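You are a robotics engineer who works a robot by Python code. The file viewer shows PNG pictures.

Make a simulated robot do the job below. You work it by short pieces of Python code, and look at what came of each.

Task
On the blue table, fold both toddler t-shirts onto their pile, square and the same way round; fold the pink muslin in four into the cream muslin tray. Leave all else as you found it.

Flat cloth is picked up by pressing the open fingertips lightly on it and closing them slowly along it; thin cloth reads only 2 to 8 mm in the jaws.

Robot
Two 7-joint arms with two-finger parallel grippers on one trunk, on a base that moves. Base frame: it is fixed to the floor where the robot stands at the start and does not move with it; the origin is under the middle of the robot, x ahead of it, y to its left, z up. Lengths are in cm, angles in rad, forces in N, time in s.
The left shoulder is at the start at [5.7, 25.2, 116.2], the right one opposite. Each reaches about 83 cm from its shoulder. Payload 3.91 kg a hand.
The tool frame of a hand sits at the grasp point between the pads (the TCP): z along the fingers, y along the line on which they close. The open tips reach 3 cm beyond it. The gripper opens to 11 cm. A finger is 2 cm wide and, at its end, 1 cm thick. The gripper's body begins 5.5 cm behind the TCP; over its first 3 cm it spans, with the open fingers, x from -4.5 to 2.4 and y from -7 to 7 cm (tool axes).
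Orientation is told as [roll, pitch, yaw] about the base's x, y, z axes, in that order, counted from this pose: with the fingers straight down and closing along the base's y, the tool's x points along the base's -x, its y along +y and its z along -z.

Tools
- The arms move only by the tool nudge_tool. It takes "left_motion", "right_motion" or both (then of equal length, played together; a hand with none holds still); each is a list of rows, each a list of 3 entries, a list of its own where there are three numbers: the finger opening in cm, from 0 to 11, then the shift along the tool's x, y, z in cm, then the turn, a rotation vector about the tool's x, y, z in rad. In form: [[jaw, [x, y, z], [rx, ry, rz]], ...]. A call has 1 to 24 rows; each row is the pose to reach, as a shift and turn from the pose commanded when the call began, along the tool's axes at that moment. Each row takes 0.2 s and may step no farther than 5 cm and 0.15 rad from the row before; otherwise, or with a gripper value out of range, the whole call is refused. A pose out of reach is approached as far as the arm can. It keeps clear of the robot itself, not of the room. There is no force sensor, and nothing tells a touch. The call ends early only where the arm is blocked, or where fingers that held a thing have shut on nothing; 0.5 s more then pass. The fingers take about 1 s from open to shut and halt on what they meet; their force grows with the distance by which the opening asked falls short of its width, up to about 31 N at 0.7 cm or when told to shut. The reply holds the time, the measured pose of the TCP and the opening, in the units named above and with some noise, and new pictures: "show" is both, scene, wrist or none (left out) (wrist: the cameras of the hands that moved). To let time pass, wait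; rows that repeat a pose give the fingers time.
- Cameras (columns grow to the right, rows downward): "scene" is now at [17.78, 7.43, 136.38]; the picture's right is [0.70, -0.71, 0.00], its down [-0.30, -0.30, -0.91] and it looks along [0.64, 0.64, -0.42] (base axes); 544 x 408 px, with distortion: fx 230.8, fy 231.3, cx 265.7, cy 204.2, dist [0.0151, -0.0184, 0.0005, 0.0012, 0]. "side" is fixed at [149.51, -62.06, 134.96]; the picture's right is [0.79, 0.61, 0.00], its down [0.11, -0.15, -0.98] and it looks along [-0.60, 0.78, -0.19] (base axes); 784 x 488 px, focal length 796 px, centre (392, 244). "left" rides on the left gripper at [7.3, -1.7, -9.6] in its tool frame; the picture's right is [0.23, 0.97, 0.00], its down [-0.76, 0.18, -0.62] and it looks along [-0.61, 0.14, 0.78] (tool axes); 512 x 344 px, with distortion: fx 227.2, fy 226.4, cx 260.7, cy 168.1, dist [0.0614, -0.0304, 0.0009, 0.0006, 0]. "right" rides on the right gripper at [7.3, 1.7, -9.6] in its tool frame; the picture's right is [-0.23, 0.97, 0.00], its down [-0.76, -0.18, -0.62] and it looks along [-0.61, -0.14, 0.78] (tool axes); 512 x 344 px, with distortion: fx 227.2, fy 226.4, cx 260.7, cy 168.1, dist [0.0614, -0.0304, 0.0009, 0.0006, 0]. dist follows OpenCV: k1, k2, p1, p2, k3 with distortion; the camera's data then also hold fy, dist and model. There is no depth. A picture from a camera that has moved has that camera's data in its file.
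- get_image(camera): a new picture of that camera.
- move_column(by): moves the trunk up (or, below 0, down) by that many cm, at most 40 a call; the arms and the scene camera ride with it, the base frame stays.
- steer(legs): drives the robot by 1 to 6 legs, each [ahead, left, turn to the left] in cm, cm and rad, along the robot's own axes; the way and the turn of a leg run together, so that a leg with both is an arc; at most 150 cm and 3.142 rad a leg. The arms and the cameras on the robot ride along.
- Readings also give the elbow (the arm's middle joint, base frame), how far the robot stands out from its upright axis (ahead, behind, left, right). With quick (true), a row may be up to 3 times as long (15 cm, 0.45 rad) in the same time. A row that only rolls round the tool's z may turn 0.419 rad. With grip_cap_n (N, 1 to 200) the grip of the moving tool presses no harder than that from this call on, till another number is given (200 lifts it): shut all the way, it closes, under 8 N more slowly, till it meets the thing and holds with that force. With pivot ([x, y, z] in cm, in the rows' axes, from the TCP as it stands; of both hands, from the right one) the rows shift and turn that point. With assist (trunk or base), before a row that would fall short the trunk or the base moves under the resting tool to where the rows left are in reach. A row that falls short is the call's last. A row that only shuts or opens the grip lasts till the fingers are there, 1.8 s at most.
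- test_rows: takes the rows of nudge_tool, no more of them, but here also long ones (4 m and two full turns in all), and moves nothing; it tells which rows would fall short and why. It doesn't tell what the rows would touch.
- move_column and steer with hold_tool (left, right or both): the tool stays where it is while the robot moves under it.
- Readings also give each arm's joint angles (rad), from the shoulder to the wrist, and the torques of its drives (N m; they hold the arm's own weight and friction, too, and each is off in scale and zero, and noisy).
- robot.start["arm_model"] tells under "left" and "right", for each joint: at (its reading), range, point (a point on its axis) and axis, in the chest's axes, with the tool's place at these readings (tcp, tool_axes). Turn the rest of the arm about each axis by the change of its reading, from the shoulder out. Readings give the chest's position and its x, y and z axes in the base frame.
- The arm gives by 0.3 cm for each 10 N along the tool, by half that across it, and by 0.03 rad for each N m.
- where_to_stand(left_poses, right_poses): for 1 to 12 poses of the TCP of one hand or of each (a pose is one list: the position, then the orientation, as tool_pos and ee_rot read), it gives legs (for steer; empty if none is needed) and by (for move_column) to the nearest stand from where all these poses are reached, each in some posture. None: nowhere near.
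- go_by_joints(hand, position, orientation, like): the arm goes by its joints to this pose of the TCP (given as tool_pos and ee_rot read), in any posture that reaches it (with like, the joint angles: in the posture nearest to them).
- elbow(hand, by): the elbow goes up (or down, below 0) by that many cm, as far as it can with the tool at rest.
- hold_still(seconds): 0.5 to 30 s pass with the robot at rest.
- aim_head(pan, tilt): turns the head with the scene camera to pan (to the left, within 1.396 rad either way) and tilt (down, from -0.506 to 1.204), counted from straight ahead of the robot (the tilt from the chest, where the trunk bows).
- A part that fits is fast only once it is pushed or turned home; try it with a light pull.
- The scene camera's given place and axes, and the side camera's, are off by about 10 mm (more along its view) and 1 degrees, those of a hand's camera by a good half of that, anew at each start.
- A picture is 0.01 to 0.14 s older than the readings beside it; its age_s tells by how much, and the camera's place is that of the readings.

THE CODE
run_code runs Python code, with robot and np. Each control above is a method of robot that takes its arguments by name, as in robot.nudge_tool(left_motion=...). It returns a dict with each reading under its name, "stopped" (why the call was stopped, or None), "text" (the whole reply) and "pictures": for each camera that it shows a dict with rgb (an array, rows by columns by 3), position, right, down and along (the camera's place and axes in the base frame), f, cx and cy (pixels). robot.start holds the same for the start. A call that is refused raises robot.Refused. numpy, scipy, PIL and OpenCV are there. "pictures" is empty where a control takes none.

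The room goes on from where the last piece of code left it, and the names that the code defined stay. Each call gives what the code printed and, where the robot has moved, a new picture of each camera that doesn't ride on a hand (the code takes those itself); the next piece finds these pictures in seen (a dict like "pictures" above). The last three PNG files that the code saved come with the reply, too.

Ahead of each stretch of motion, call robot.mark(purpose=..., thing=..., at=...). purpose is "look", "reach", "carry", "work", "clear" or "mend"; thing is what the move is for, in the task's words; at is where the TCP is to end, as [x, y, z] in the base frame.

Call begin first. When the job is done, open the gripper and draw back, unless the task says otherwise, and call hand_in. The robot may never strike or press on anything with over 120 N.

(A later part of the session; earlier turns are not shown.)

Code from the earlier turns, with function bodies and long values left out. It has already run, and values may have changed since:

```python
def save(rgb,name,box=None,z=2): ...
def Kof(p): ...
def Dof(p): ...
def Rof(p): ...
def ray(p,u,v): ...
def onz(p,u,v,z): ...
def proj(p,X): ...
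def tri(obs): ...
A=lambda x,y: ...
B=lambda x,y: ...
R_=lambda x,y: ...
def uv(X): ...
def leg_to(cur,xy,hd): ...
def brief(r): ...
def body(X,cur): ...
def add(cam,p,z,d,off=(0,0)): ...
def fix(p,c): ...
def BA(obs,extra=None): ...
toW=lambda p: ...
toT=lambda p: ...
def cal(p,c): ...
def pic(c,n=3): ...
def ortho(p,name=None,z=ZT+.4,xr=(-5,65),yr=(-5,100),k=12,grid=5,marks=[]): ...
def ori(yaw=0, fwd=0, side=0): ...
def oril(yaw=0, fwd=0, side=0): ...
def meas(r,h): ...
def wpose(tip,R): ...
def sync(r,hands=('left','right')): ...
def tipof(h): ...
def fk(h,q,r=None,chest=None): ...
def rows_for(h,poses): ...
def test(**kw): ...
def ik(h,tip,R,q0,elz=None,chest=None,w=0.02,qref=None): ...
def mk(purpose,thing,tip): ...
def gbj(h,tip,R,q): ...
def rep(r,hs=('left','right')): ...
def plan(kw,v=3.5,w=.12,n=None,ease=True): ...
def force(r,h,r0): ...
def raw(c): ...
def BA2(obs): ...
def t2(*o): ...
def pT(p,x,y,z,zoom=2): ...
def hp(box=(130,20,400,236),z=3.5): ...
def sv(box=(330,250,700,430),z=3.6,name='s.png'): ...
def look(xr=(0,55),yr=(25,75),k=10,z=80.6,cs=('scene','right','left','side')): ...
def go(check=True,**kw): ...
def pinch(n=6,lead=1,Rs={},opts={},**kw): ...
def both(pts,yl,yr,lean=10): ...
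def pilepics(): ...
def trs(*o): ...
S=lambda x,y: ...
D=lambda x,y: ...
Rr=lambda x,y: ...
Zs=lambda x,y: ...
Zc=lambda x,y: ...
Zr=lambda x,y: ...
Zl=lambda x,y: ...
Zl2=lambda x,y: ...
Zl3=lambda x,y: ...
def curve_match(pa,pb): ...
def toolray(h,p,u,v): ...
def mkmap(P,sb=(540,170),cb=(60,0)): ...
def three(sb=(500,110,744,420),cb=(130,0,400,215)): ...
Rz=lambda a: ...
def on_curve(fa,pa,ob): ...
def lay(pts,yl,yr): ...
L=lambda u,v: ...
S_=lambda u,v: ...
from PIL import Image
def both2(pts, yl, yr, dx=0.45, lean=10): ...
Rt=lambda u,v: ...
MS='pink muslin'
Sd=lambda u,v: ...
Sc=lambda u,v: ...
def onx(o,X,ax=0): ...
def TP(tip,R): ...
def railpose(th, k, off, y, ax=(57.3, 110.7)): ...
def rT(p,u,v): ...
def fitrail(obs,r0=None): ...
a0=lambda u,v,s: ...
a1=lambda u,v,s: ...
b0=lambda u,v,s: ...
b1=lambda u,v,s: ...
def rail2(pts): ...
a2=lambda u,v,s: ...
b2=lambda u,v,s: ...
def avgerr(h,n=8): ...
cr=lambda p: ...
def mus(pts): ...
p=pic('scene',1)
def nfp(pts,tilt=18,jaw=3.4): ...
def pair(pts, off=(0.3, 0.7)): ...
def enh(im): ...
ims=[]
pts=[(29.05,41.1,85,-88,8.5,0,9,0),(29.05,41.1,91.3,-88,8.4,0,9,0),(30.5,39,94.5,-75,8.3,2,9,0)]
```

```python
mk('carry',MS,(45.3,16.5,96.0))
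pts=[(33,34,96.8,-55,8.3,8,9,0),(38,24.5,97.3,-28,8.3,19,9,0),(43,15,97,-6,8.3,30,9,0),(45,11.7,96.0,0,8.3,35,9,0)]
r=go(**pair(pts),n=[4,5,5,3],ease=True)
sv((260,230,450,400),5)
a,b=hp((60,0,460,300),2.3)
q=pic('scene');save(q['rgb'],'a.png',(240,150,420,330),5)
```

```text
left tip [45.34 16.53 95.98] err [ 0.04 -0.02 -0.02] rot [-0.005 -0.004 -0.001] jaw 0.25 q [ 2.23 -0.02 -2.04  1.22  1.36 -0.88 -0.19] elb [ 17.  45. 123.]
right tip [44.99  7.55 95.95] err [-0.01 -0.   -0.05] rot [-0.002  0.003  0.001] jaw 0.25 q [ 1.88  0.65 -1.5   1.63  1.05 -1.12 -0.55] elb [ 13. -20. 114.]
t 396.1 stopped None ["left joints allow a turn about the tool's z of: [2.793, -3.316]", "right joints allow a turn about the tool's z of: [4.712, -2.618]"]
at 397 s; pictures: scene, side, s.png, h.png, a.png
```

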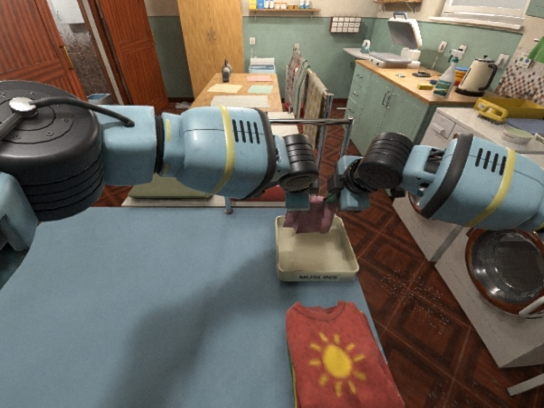

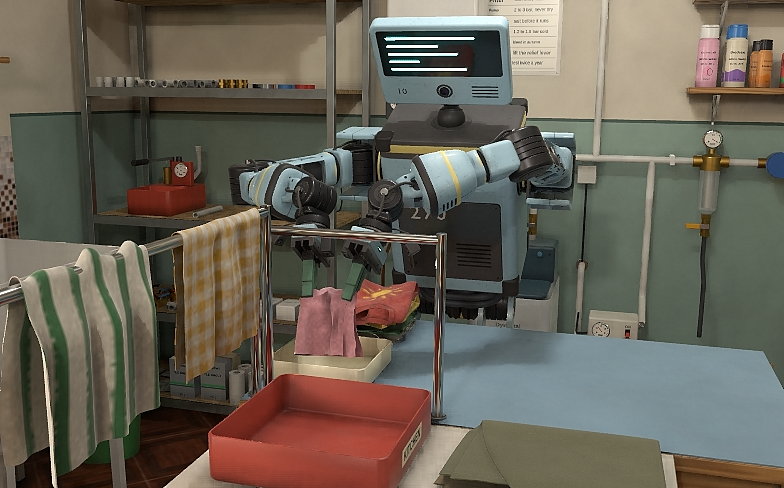

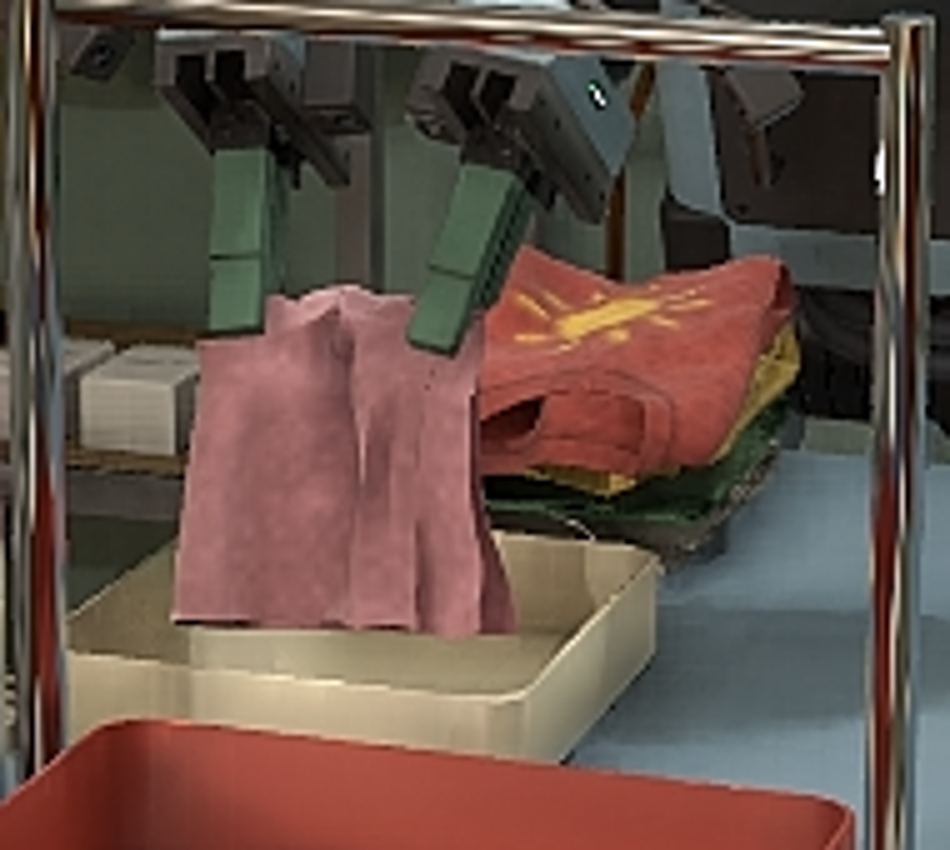

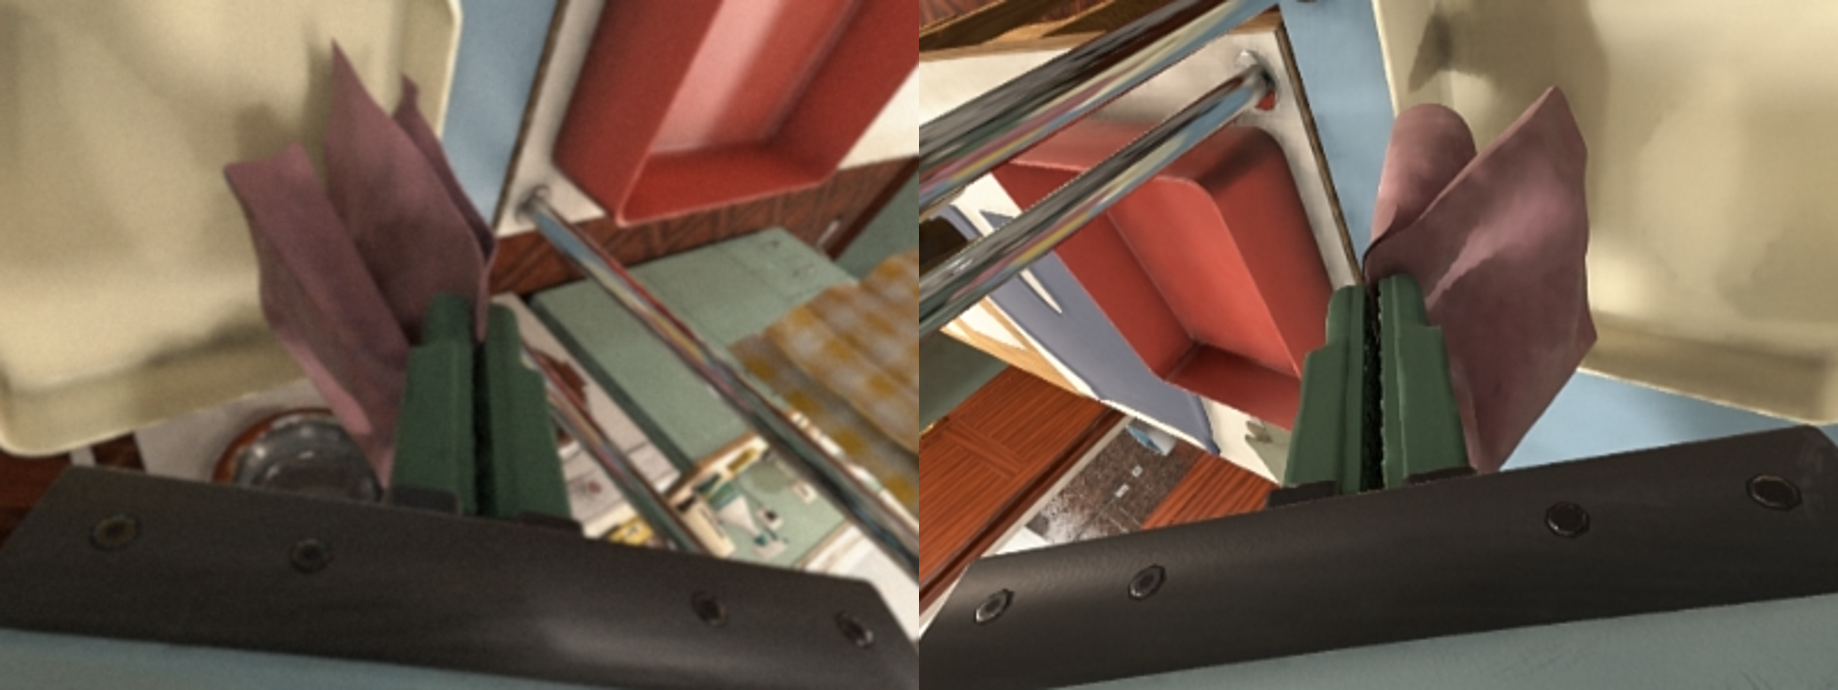

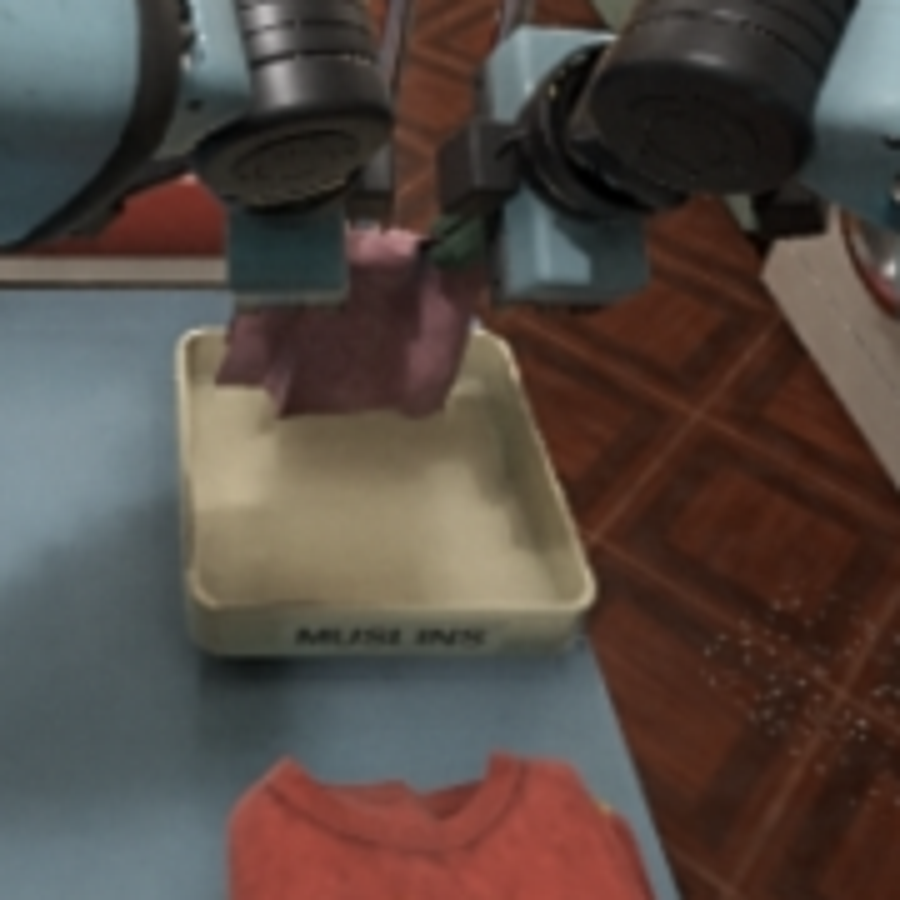

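```python
sd=pic('side')
print('outer near kink',trs((a,157.8,71.7),(q,296.6,233)))
print('outer near corner',trs((a,190.4,62.2),(q,292,227)))
print('inner near corner',trs((a,205.7,17.4),(q,283.4,226.6)),trs((a,205.7,17.4),(sd,260+515/5,230+630/5)))
print('inner far corner',trs((a,236,32.6),(sd,260+475/5,230+635/5)))
print('near fold corner',trs((b,335.2,38.3),(q,327,233)))
print('far fold corner',trs((b,281.7,45.7),(sd,260+175/5,230+620/5)))
for o in [(a,157.8,71.7),(a,190.4,62.2),(a,205.7,17.4),(a,236,32.6),(b,335.2,38.3),(b,281.7,45.7),(b,60+(1590-920)/2.3,340/2.3),(b,60+(1585-920)/2.3,150/2.3)]: print(onx(o,86.2,2))
ims=[]
for c in (a,b):
    ortho(c,'t.png',z=84.7,xr=(25,58),yr=(-4,28),k=20,grid=2);ims.append(np.asarray(Image.open('t.png')))
Image.fromarray(np.concatenate(ims,1)).save('t.png')
```

```text
outer near kink (array([42. , 15.6, 85.4]), [0.2, 0.2])
outer near corner (array([44.6, 16.4, 85.3]), [0.0, 0.0])
inner near corner (array([47.1, 18.8, 82.7]), [0.2, 0.2]) (array([46. , 19.5, 85.2]), [0.3, 0.3])
inner far corner (array([48.5, 18.8, 85.8]), [0.3, 0.3])
near fold corner (array([44.3,  6.5, 83.5]), [0.4, 0.4])
far fold corner (array([48.9,  6.6, 85.4]), [0.1, 0.1])
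[41.67 16.24 86.2 ]
[44.26 16.88 86.2 ]
[45.46 20.12 86.2 ]
[48.14 19.15 86.2 ]
[43.74  5.67 86.2 ]
[48.44  6.15 86.2 ]
[41.8  16.56 86.2 ]
[42.57  7.69 86.2 ]
at 397 s; pictures: t.png
```

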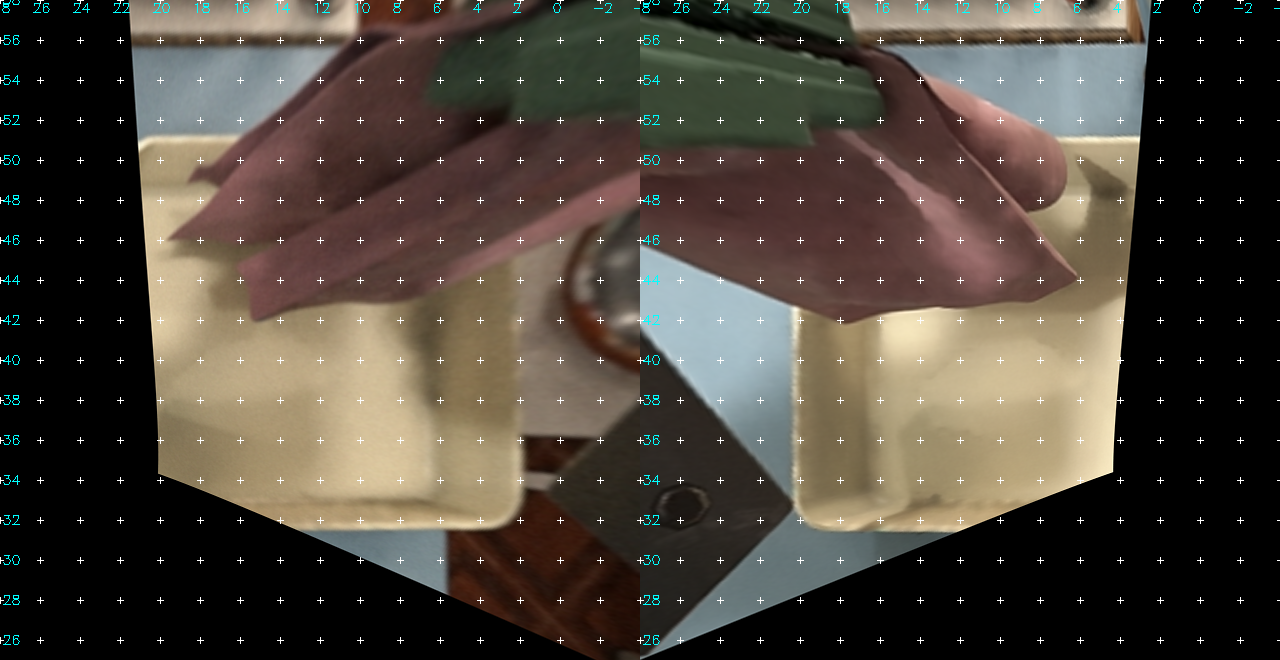

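```python
cy=10.5
pts=[(45.6,10.8,93.6,0,8.3,35,9,0),(48.5,cy,92.1,0,8.3,35,9,0),(51.3,cy,91.6,0,8.3,35,9,0),(49.8,cy,90.1,0,8.3,35,9,0),(46.2,cy,87.8,0,8.3,35,9,0),(42.2,cy,85.1,0,8.3,34,9,0),(39.2,cy,82.7,0,8.3,32,9,0)]
mk('carry',MS,(39.5,15.35,82.7))
go(**pair(pts),n=[2,2,3,3,4,4,3],ease=False,dry=True)
r=go(**pair(pts[:5]),n=[2,2,3,3,4],ease=False)
sv((260,260,450,400),5)
a,b=hp((60,0,460,300),2.3)
q=pic('scene');save(q['rgb'],'a.png',(240,150,420,330),5)
```

```text
21 rows: every row is in reach
left tip [46.52 15.29 87.79] err [ 0.02 -0.06 -0.01] rot [-0.002  0.005 -0.003] jaw 0.25 q [ 2.06 -0.11 -2.09  1.04  1.3  -0.79 -0.2 ] elb [ 18.  42. 117.]
right tip [46.21  6.35 87.8 ] err [ 0.01 -0.   -0.  ] rot [-0.002 -0.003 -0.   ] jaw 0.25 q [ 1.76  0.64 -1.54  1.54  0.95 -0.97 -0.56] elb [ 13. -19. 110.]
t 401.2 stopped None ["left joints allow a turn about the tool's z of: [2.793, -3.84]", "right joints allow a turn about the tool's z of: [4.712, -2.967]"]
at 401 s; pictures: scene, side, s.png, h.png, a.png
```

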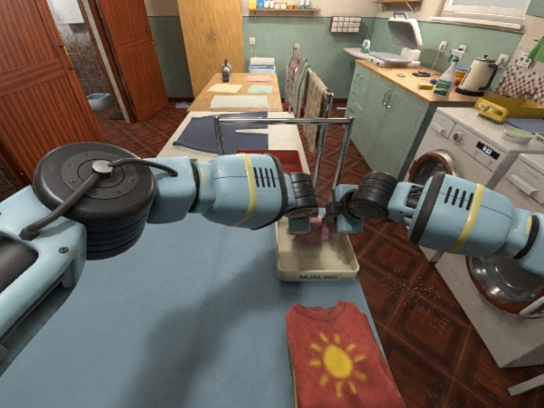

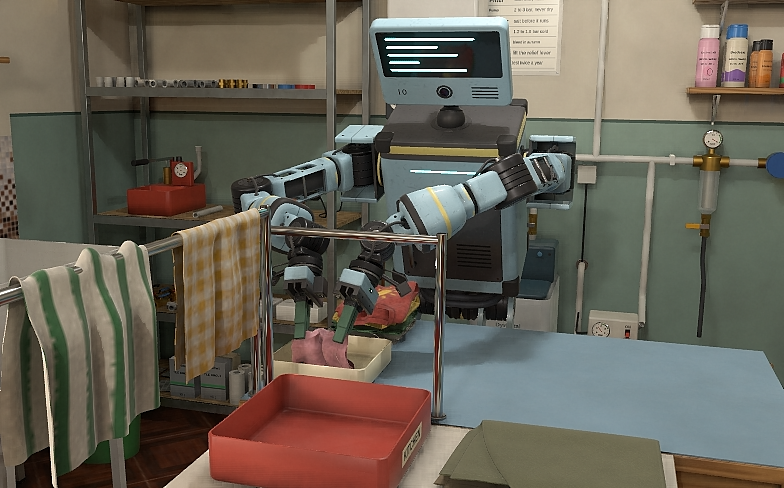

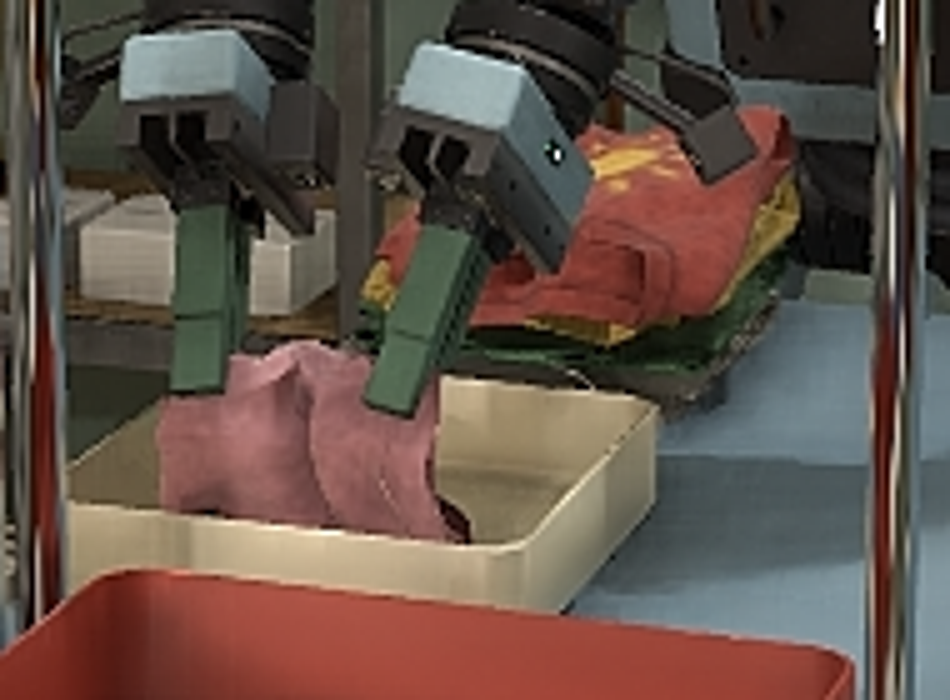

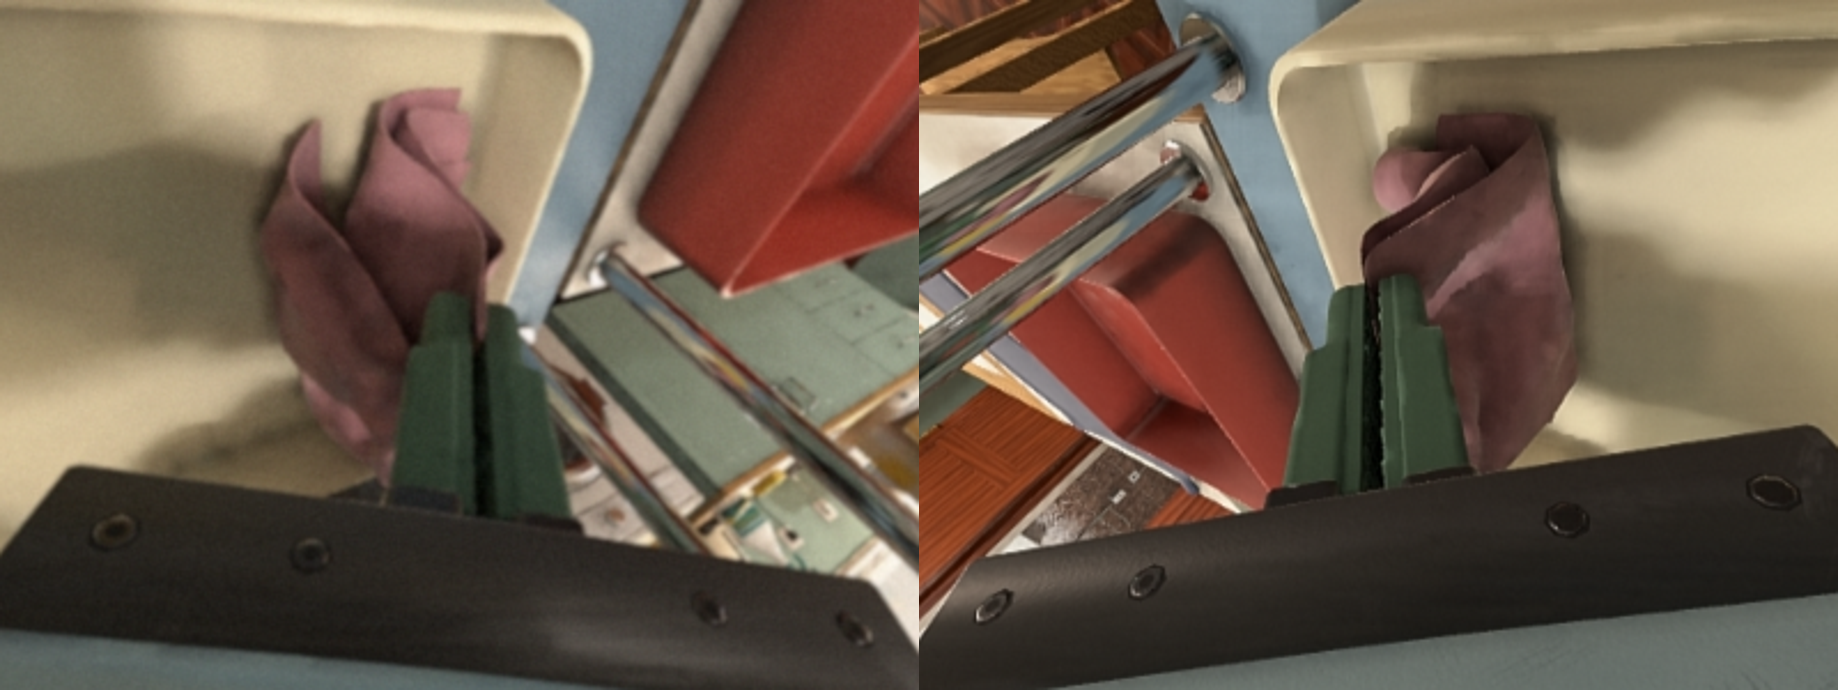

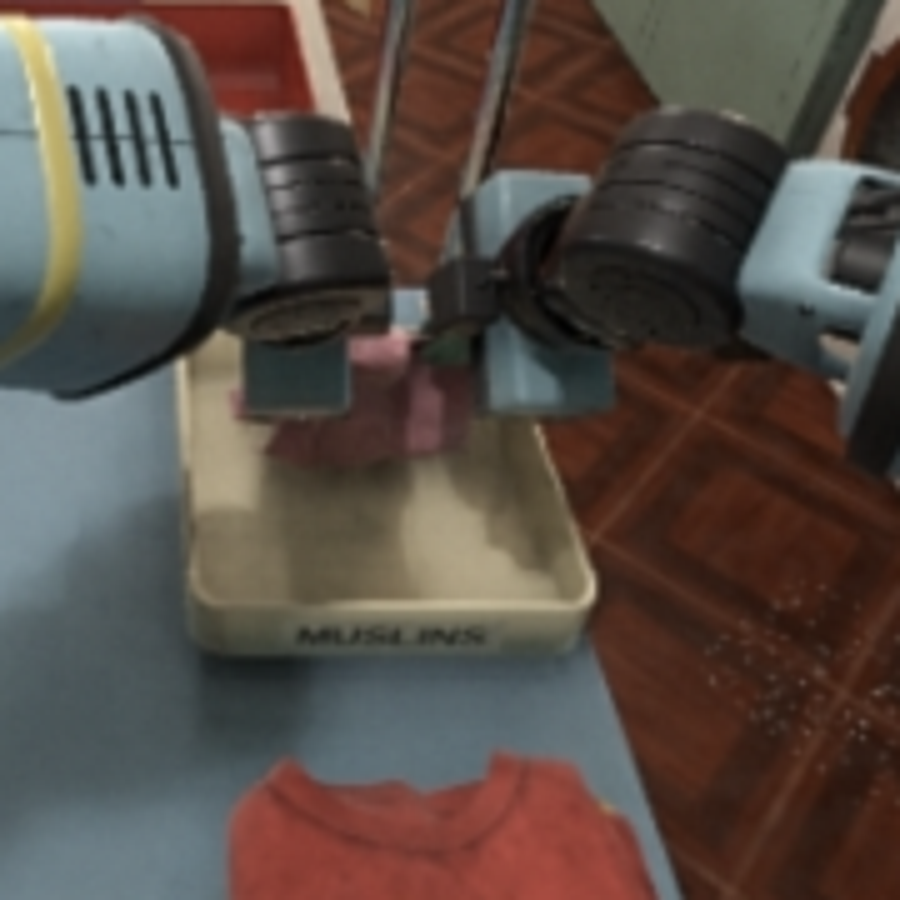

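```python
for o in [(a,60+318/2.3,120/2.3),(a,60+460/2.3,90/2.3),(a,60+262/2.3,232/2.3),(b,60+(1440-920)/2.3,115/2.3),(b,60+(1535-920)/2.3,118/2.3)]: print(onx(o,80.6,2))
pts=[(43.6,cy,86.2,0,8.3,35,9,0),(40.5,cy,84.2,0,8.3,33,9,0),(38.3,cy,82.6,0,8.3,31,9,0)]
mk('carry',MS,(38.6,15.35,82.6))
r=go(**pair(pts),n=[3,3,3],ease=False)
sv((260,260,450,400),5)
a,b=hp((60,0,460,300),2.3)
ims=[]
for c in (a,b):
    ortho(c,'t.png',z=80.8,xr=(28,54),yr=(-1,24),k=28,grid=2);ims.append(np.asarray(Image.open('t.png')))
Image.fromarray(np.concatenate(ims,1)).save('t.png')
```

```text
[45.01 17.66 80.6 ]
[49.92 18.52 80.6 ]
[43.13 14.07 80.6 ]
[47.86  4.22 80.6 ]
[44.63  4.3  80.6 ]
left tip [38.7  15.27 82.61] err [ 0.1  -0.08  0.01] rot [-0.001  0.002  0.001] jaw 0.25 q [ 2.08 -0.08 -2.18  1.32  1.16 -0.81  0.12] elb [ 18.  43. 117.]
right tip [38.32  6.37 82.58] err [ 0.02  0.02 -0.02] rot [-0.001  0.     0.004] jaw 0.25 q [ 1.67  0.74 -1.59  1.78  0.84 -1.01 -0.39] elb [ 10. -22. 108.]
t 403.5 stopped None ["left joints allow a turn about the tool's z of: [1.92, -3.84]", "right joints allow a turn about the tool's z of: [4.712, -3.316]"]
at 403 s; pictures: scene, side, s.png, h.png, t.png
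```

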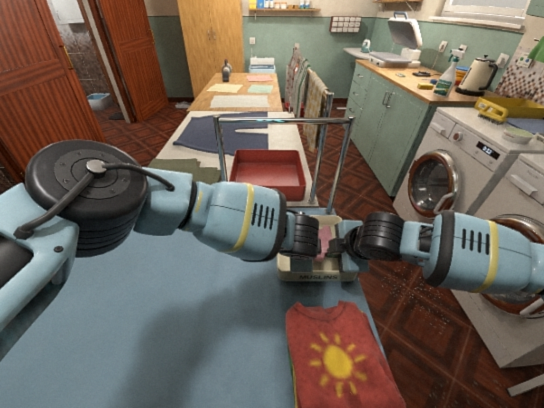

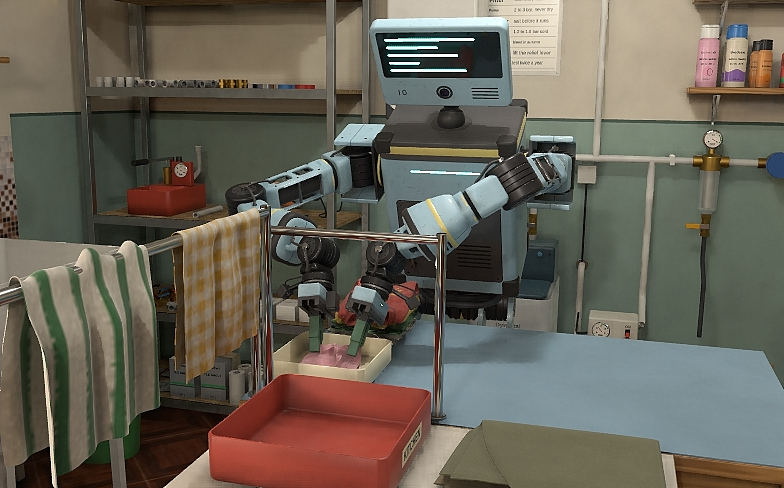

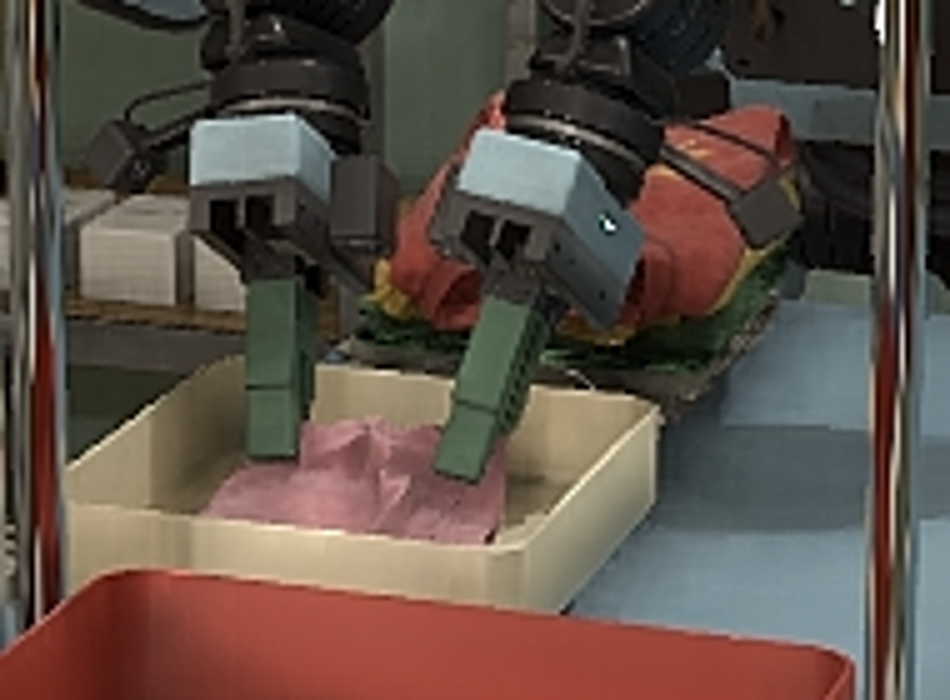

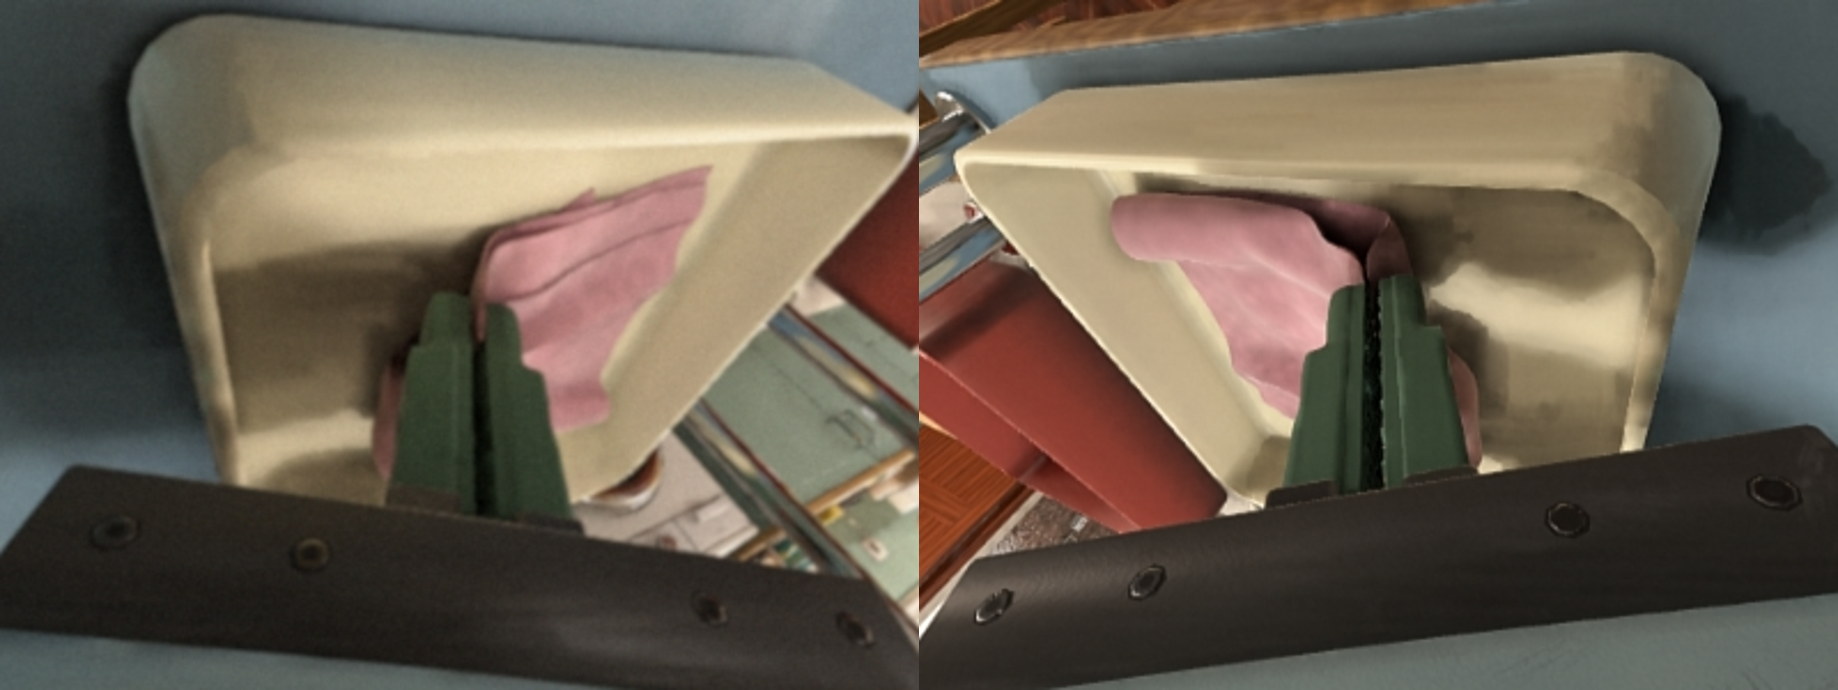

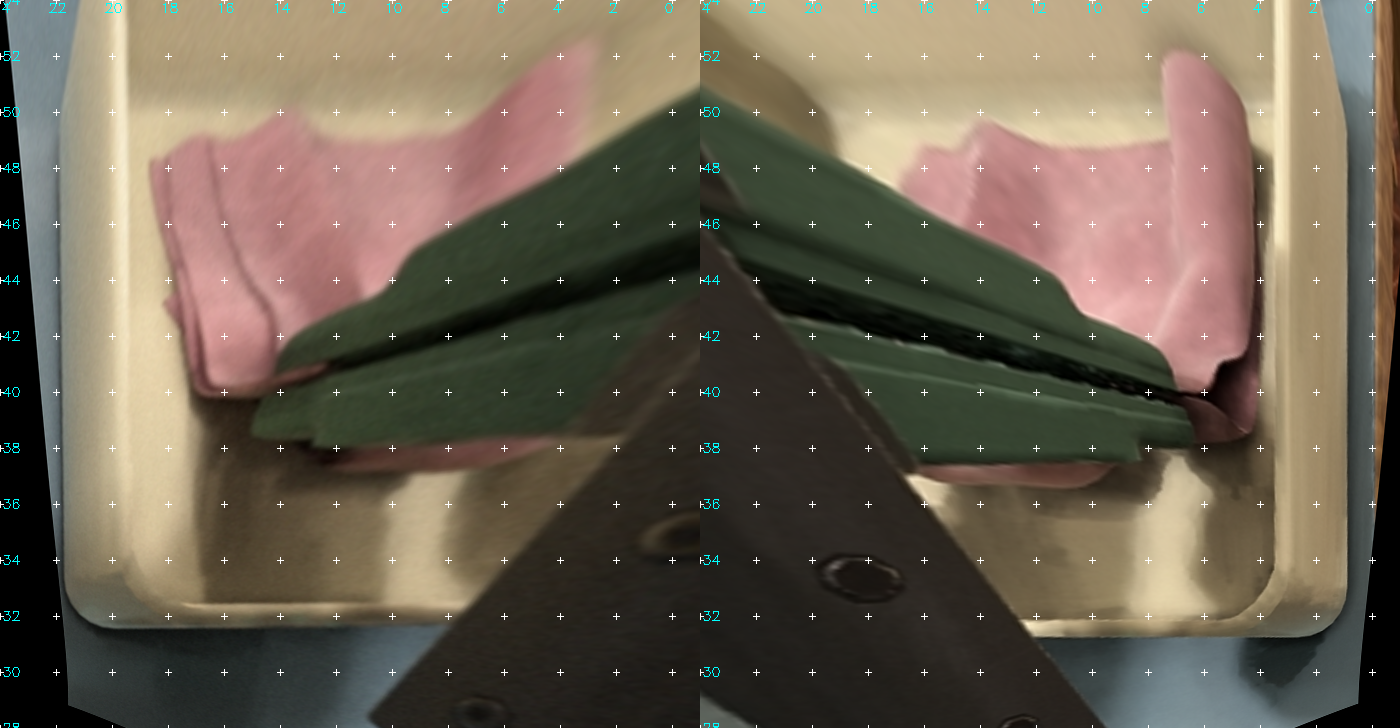

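```python
a=pic('left',8);b=pic('right',8)
save(a['rgb'],'a.png',(200,55,390,215),7);save(b['rgb'],'b.png',(130,65,320,225),7)
q=pic('scene',6);save(q['rgb'],'c.png',(265,200,375,290),9)
```

```text
at 403 s; pictures: a.png, b.png, c.png
```

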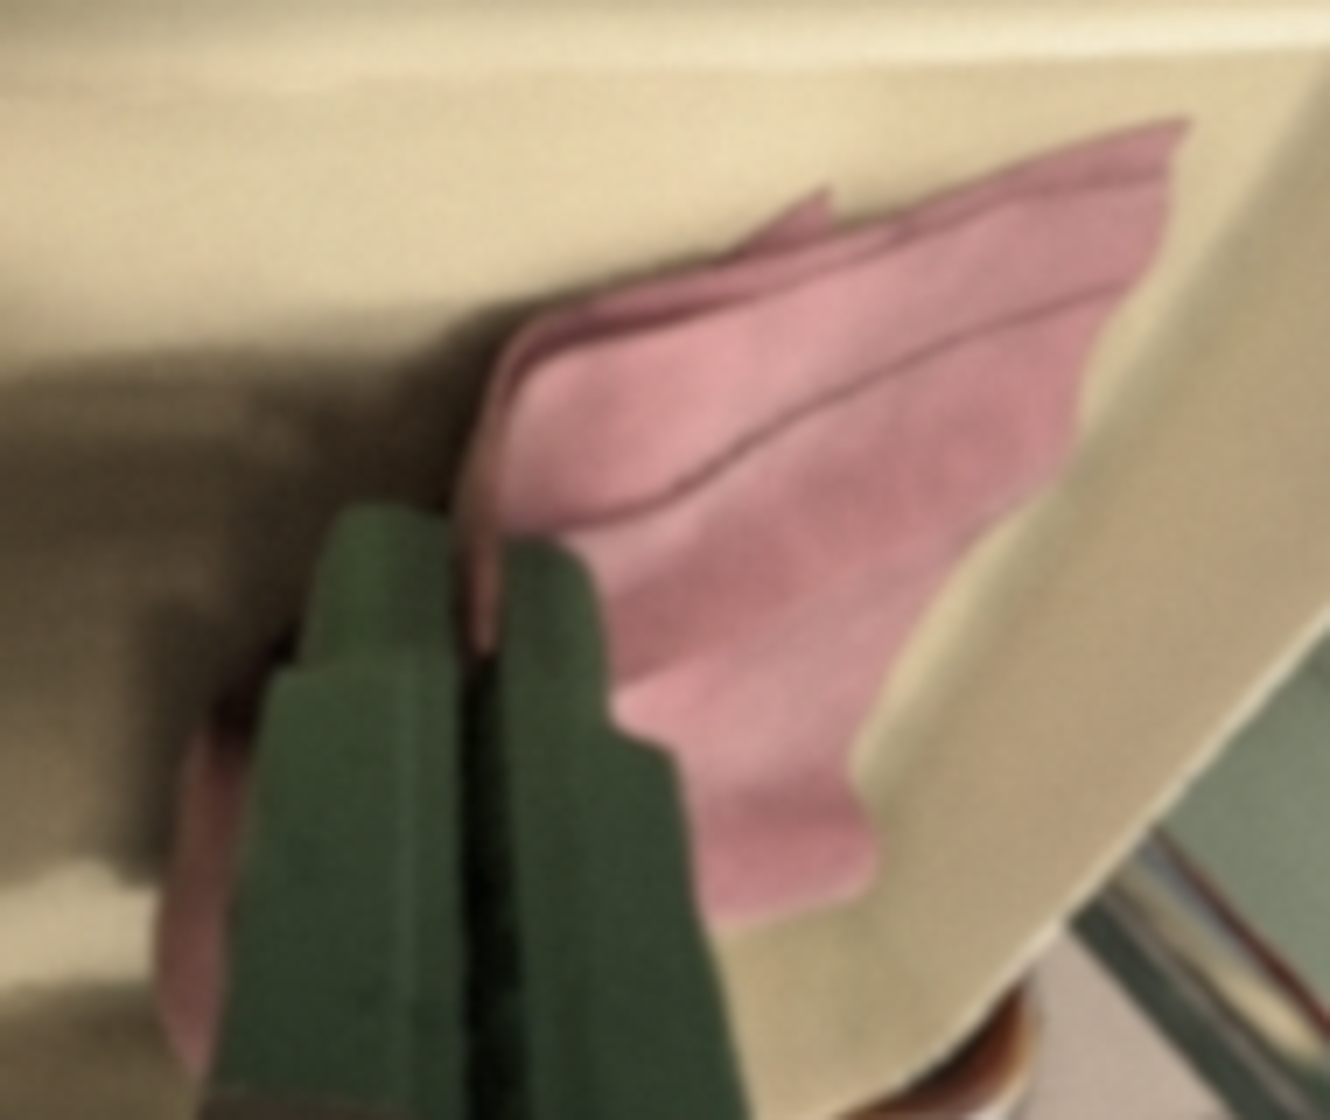

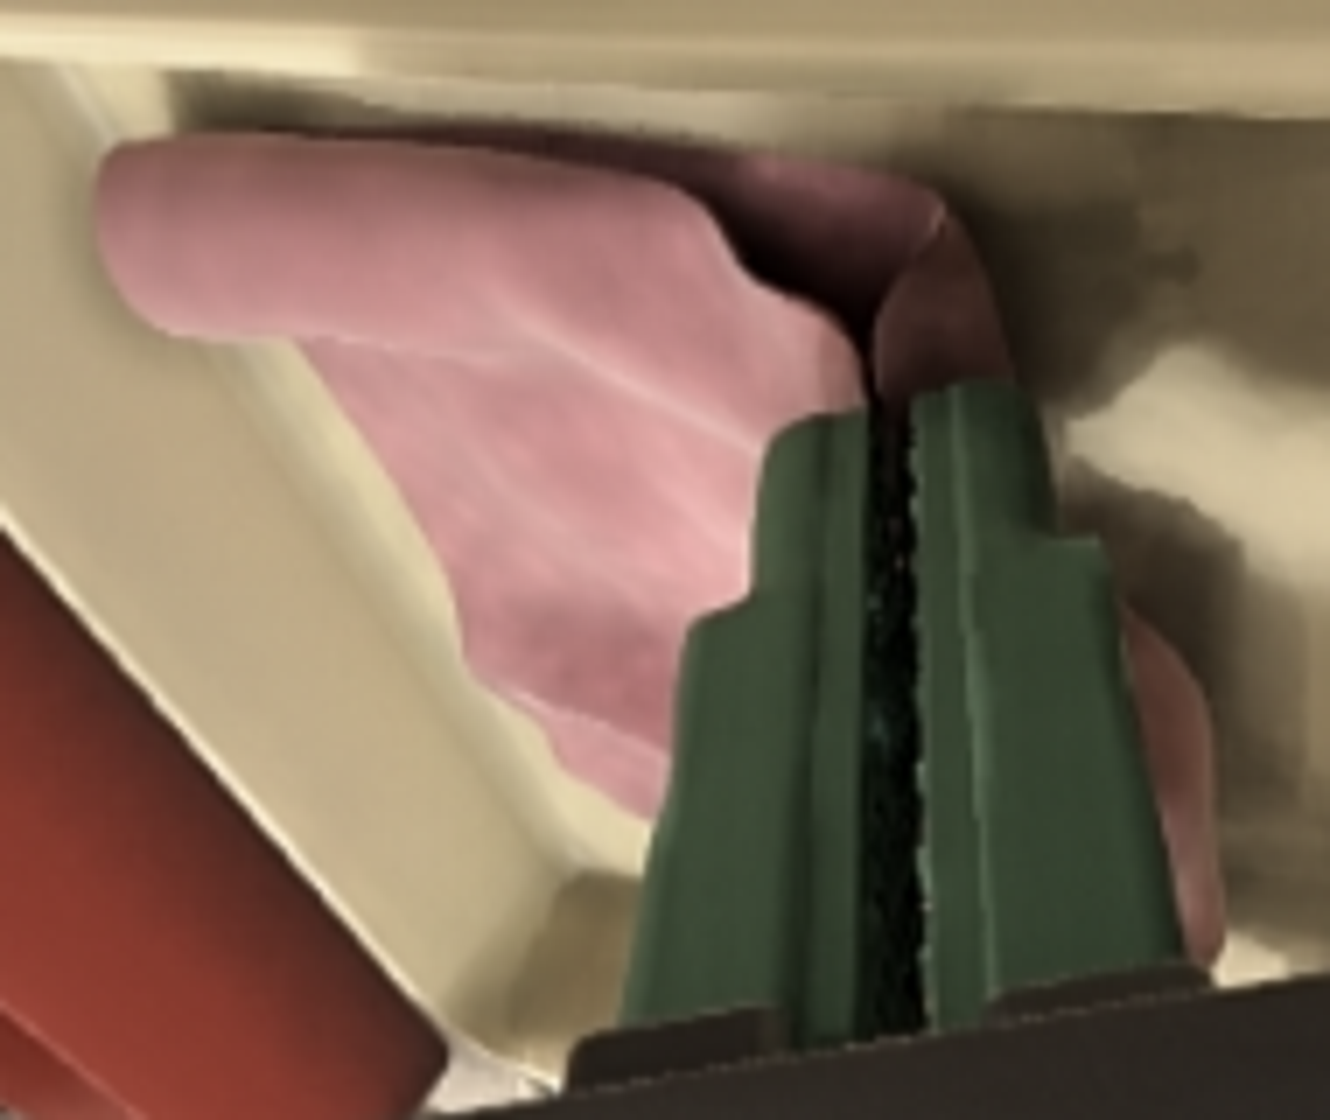

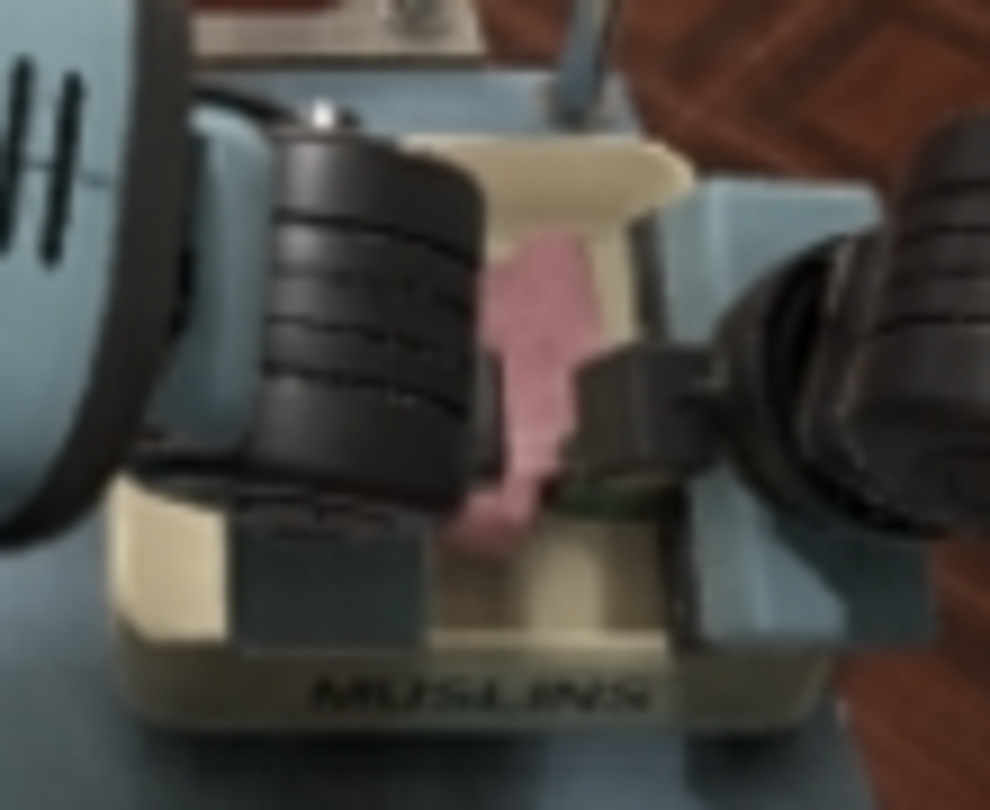

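```python
pts=[(41,cy,86,0,8.3,33,9,0),(44,cy,91.5,0,8.3,36,9,0),(46.2,cy,96,0,8.3,38,9,0),(50.5,cy+.2,96.7,0,8.3,40,9,0),(54.3,cy+.3,96.0,0,8.3,41,9,0)]
rest=[(54.3,cy+.3,94.3,0,8.3,41,9,0),(52,cy+.2,92.3,0,8.3,41,9,0),(48,cy,90.3,0,8.3,40,9,0)]
go(**pair(pts+rest),n=[3,3,3,3,3,2,2,3],ease=False,dry=True)
# where the rail's right post stands, seen from the right hand
save(b['rgb'],'b.png',(0,0,256,200),4)
print(onx((q,265+575/9,200+115/9),80.2,2))
```

```text
22 rows: every row is in reach
[56.09  2.71 80.2 ]
at 403 s; pictures: scene, side, b.png
```

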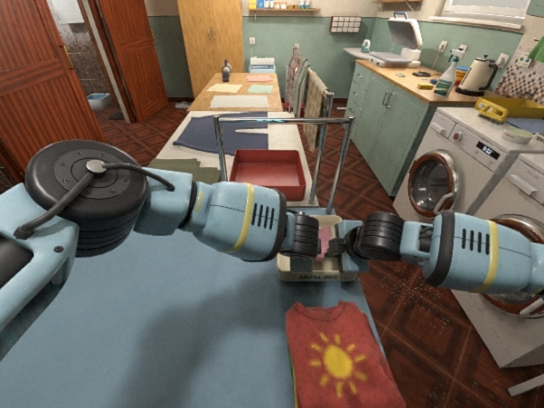

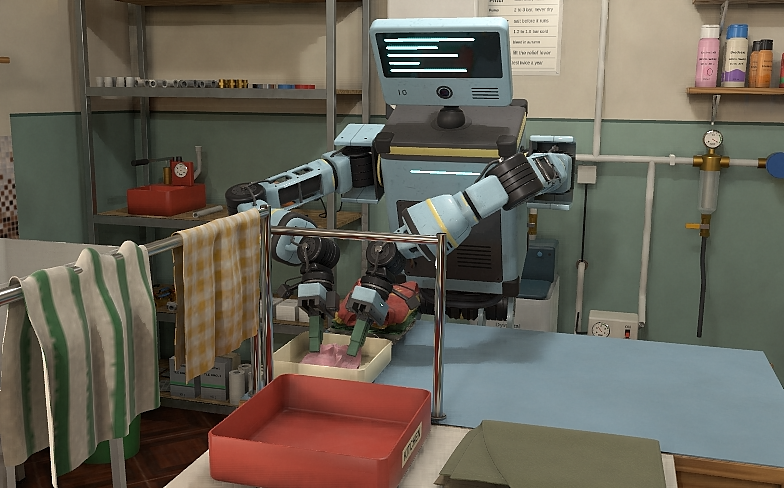

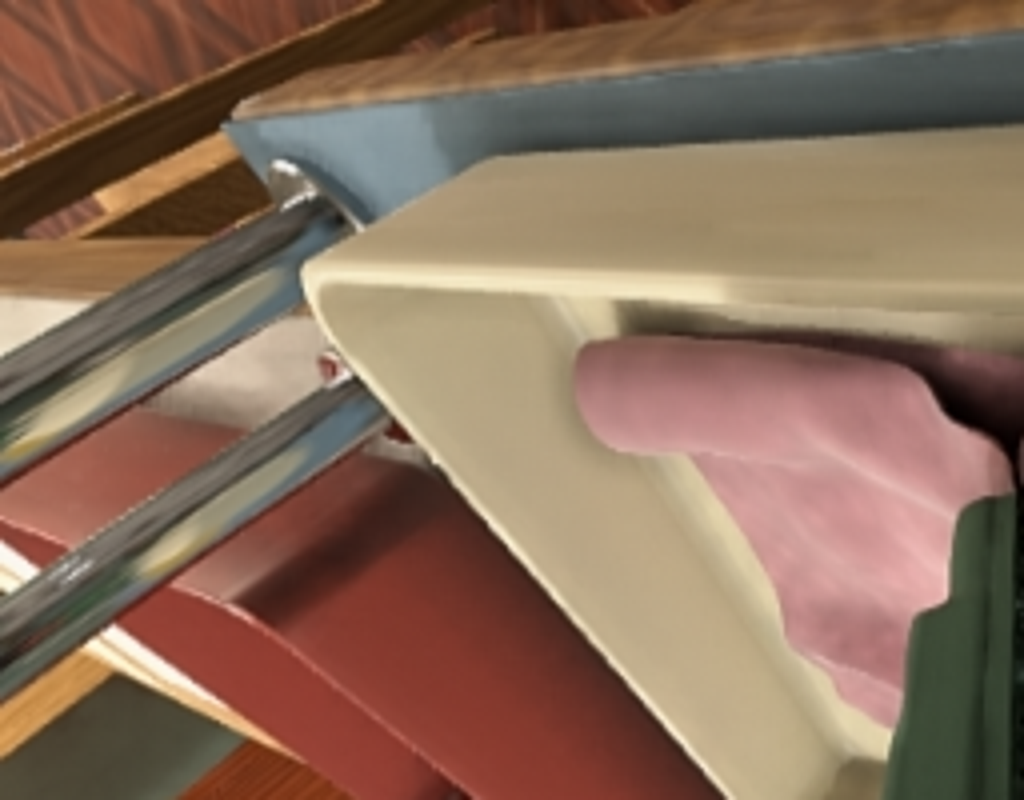

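```python
post=onx((b,332/4,228/4),80.4,2);print('post',post)
if post[0]>56.6:
    mk('mend',MS,(54.6,15.6,96))
    r=go(**pair(pts),n=[3,3,3,3,3],ease=True)
    sv((230,220,450,400),4.5)
    a,b=hp((30,0,490,300),2.0)
```

```text
post [57.75  2.41 80.4 ]
left tip [54.52 15.56 95.99] err [-0.08 -0.09 -0.01] rot [-0.     0.003 -0.003] jaw 0.25 q [ 2.05 -0.23 -1.98  0.59  1.47 -0.8  -0.62] elb [ 17.  38. 117.]
right tip [54.29  6.66 95.99] err [-0.01  0.01 -0.01] rot [ 0.003  0.001 -0.002] jaw 0.25 q [ 1.87  0.5  -1.46  1.24  1.05 -0.95 -0.77] elb [ 15. -15. 113.]
t 407.1 stopped None ["left joints allow a turn about the tool's z of: [2.269, -3.665]", "right joints allow a turn about the tool's z of: [4.712, -2.269]"]
at 408 s; pictures: scene, side, s.png, h.png
```

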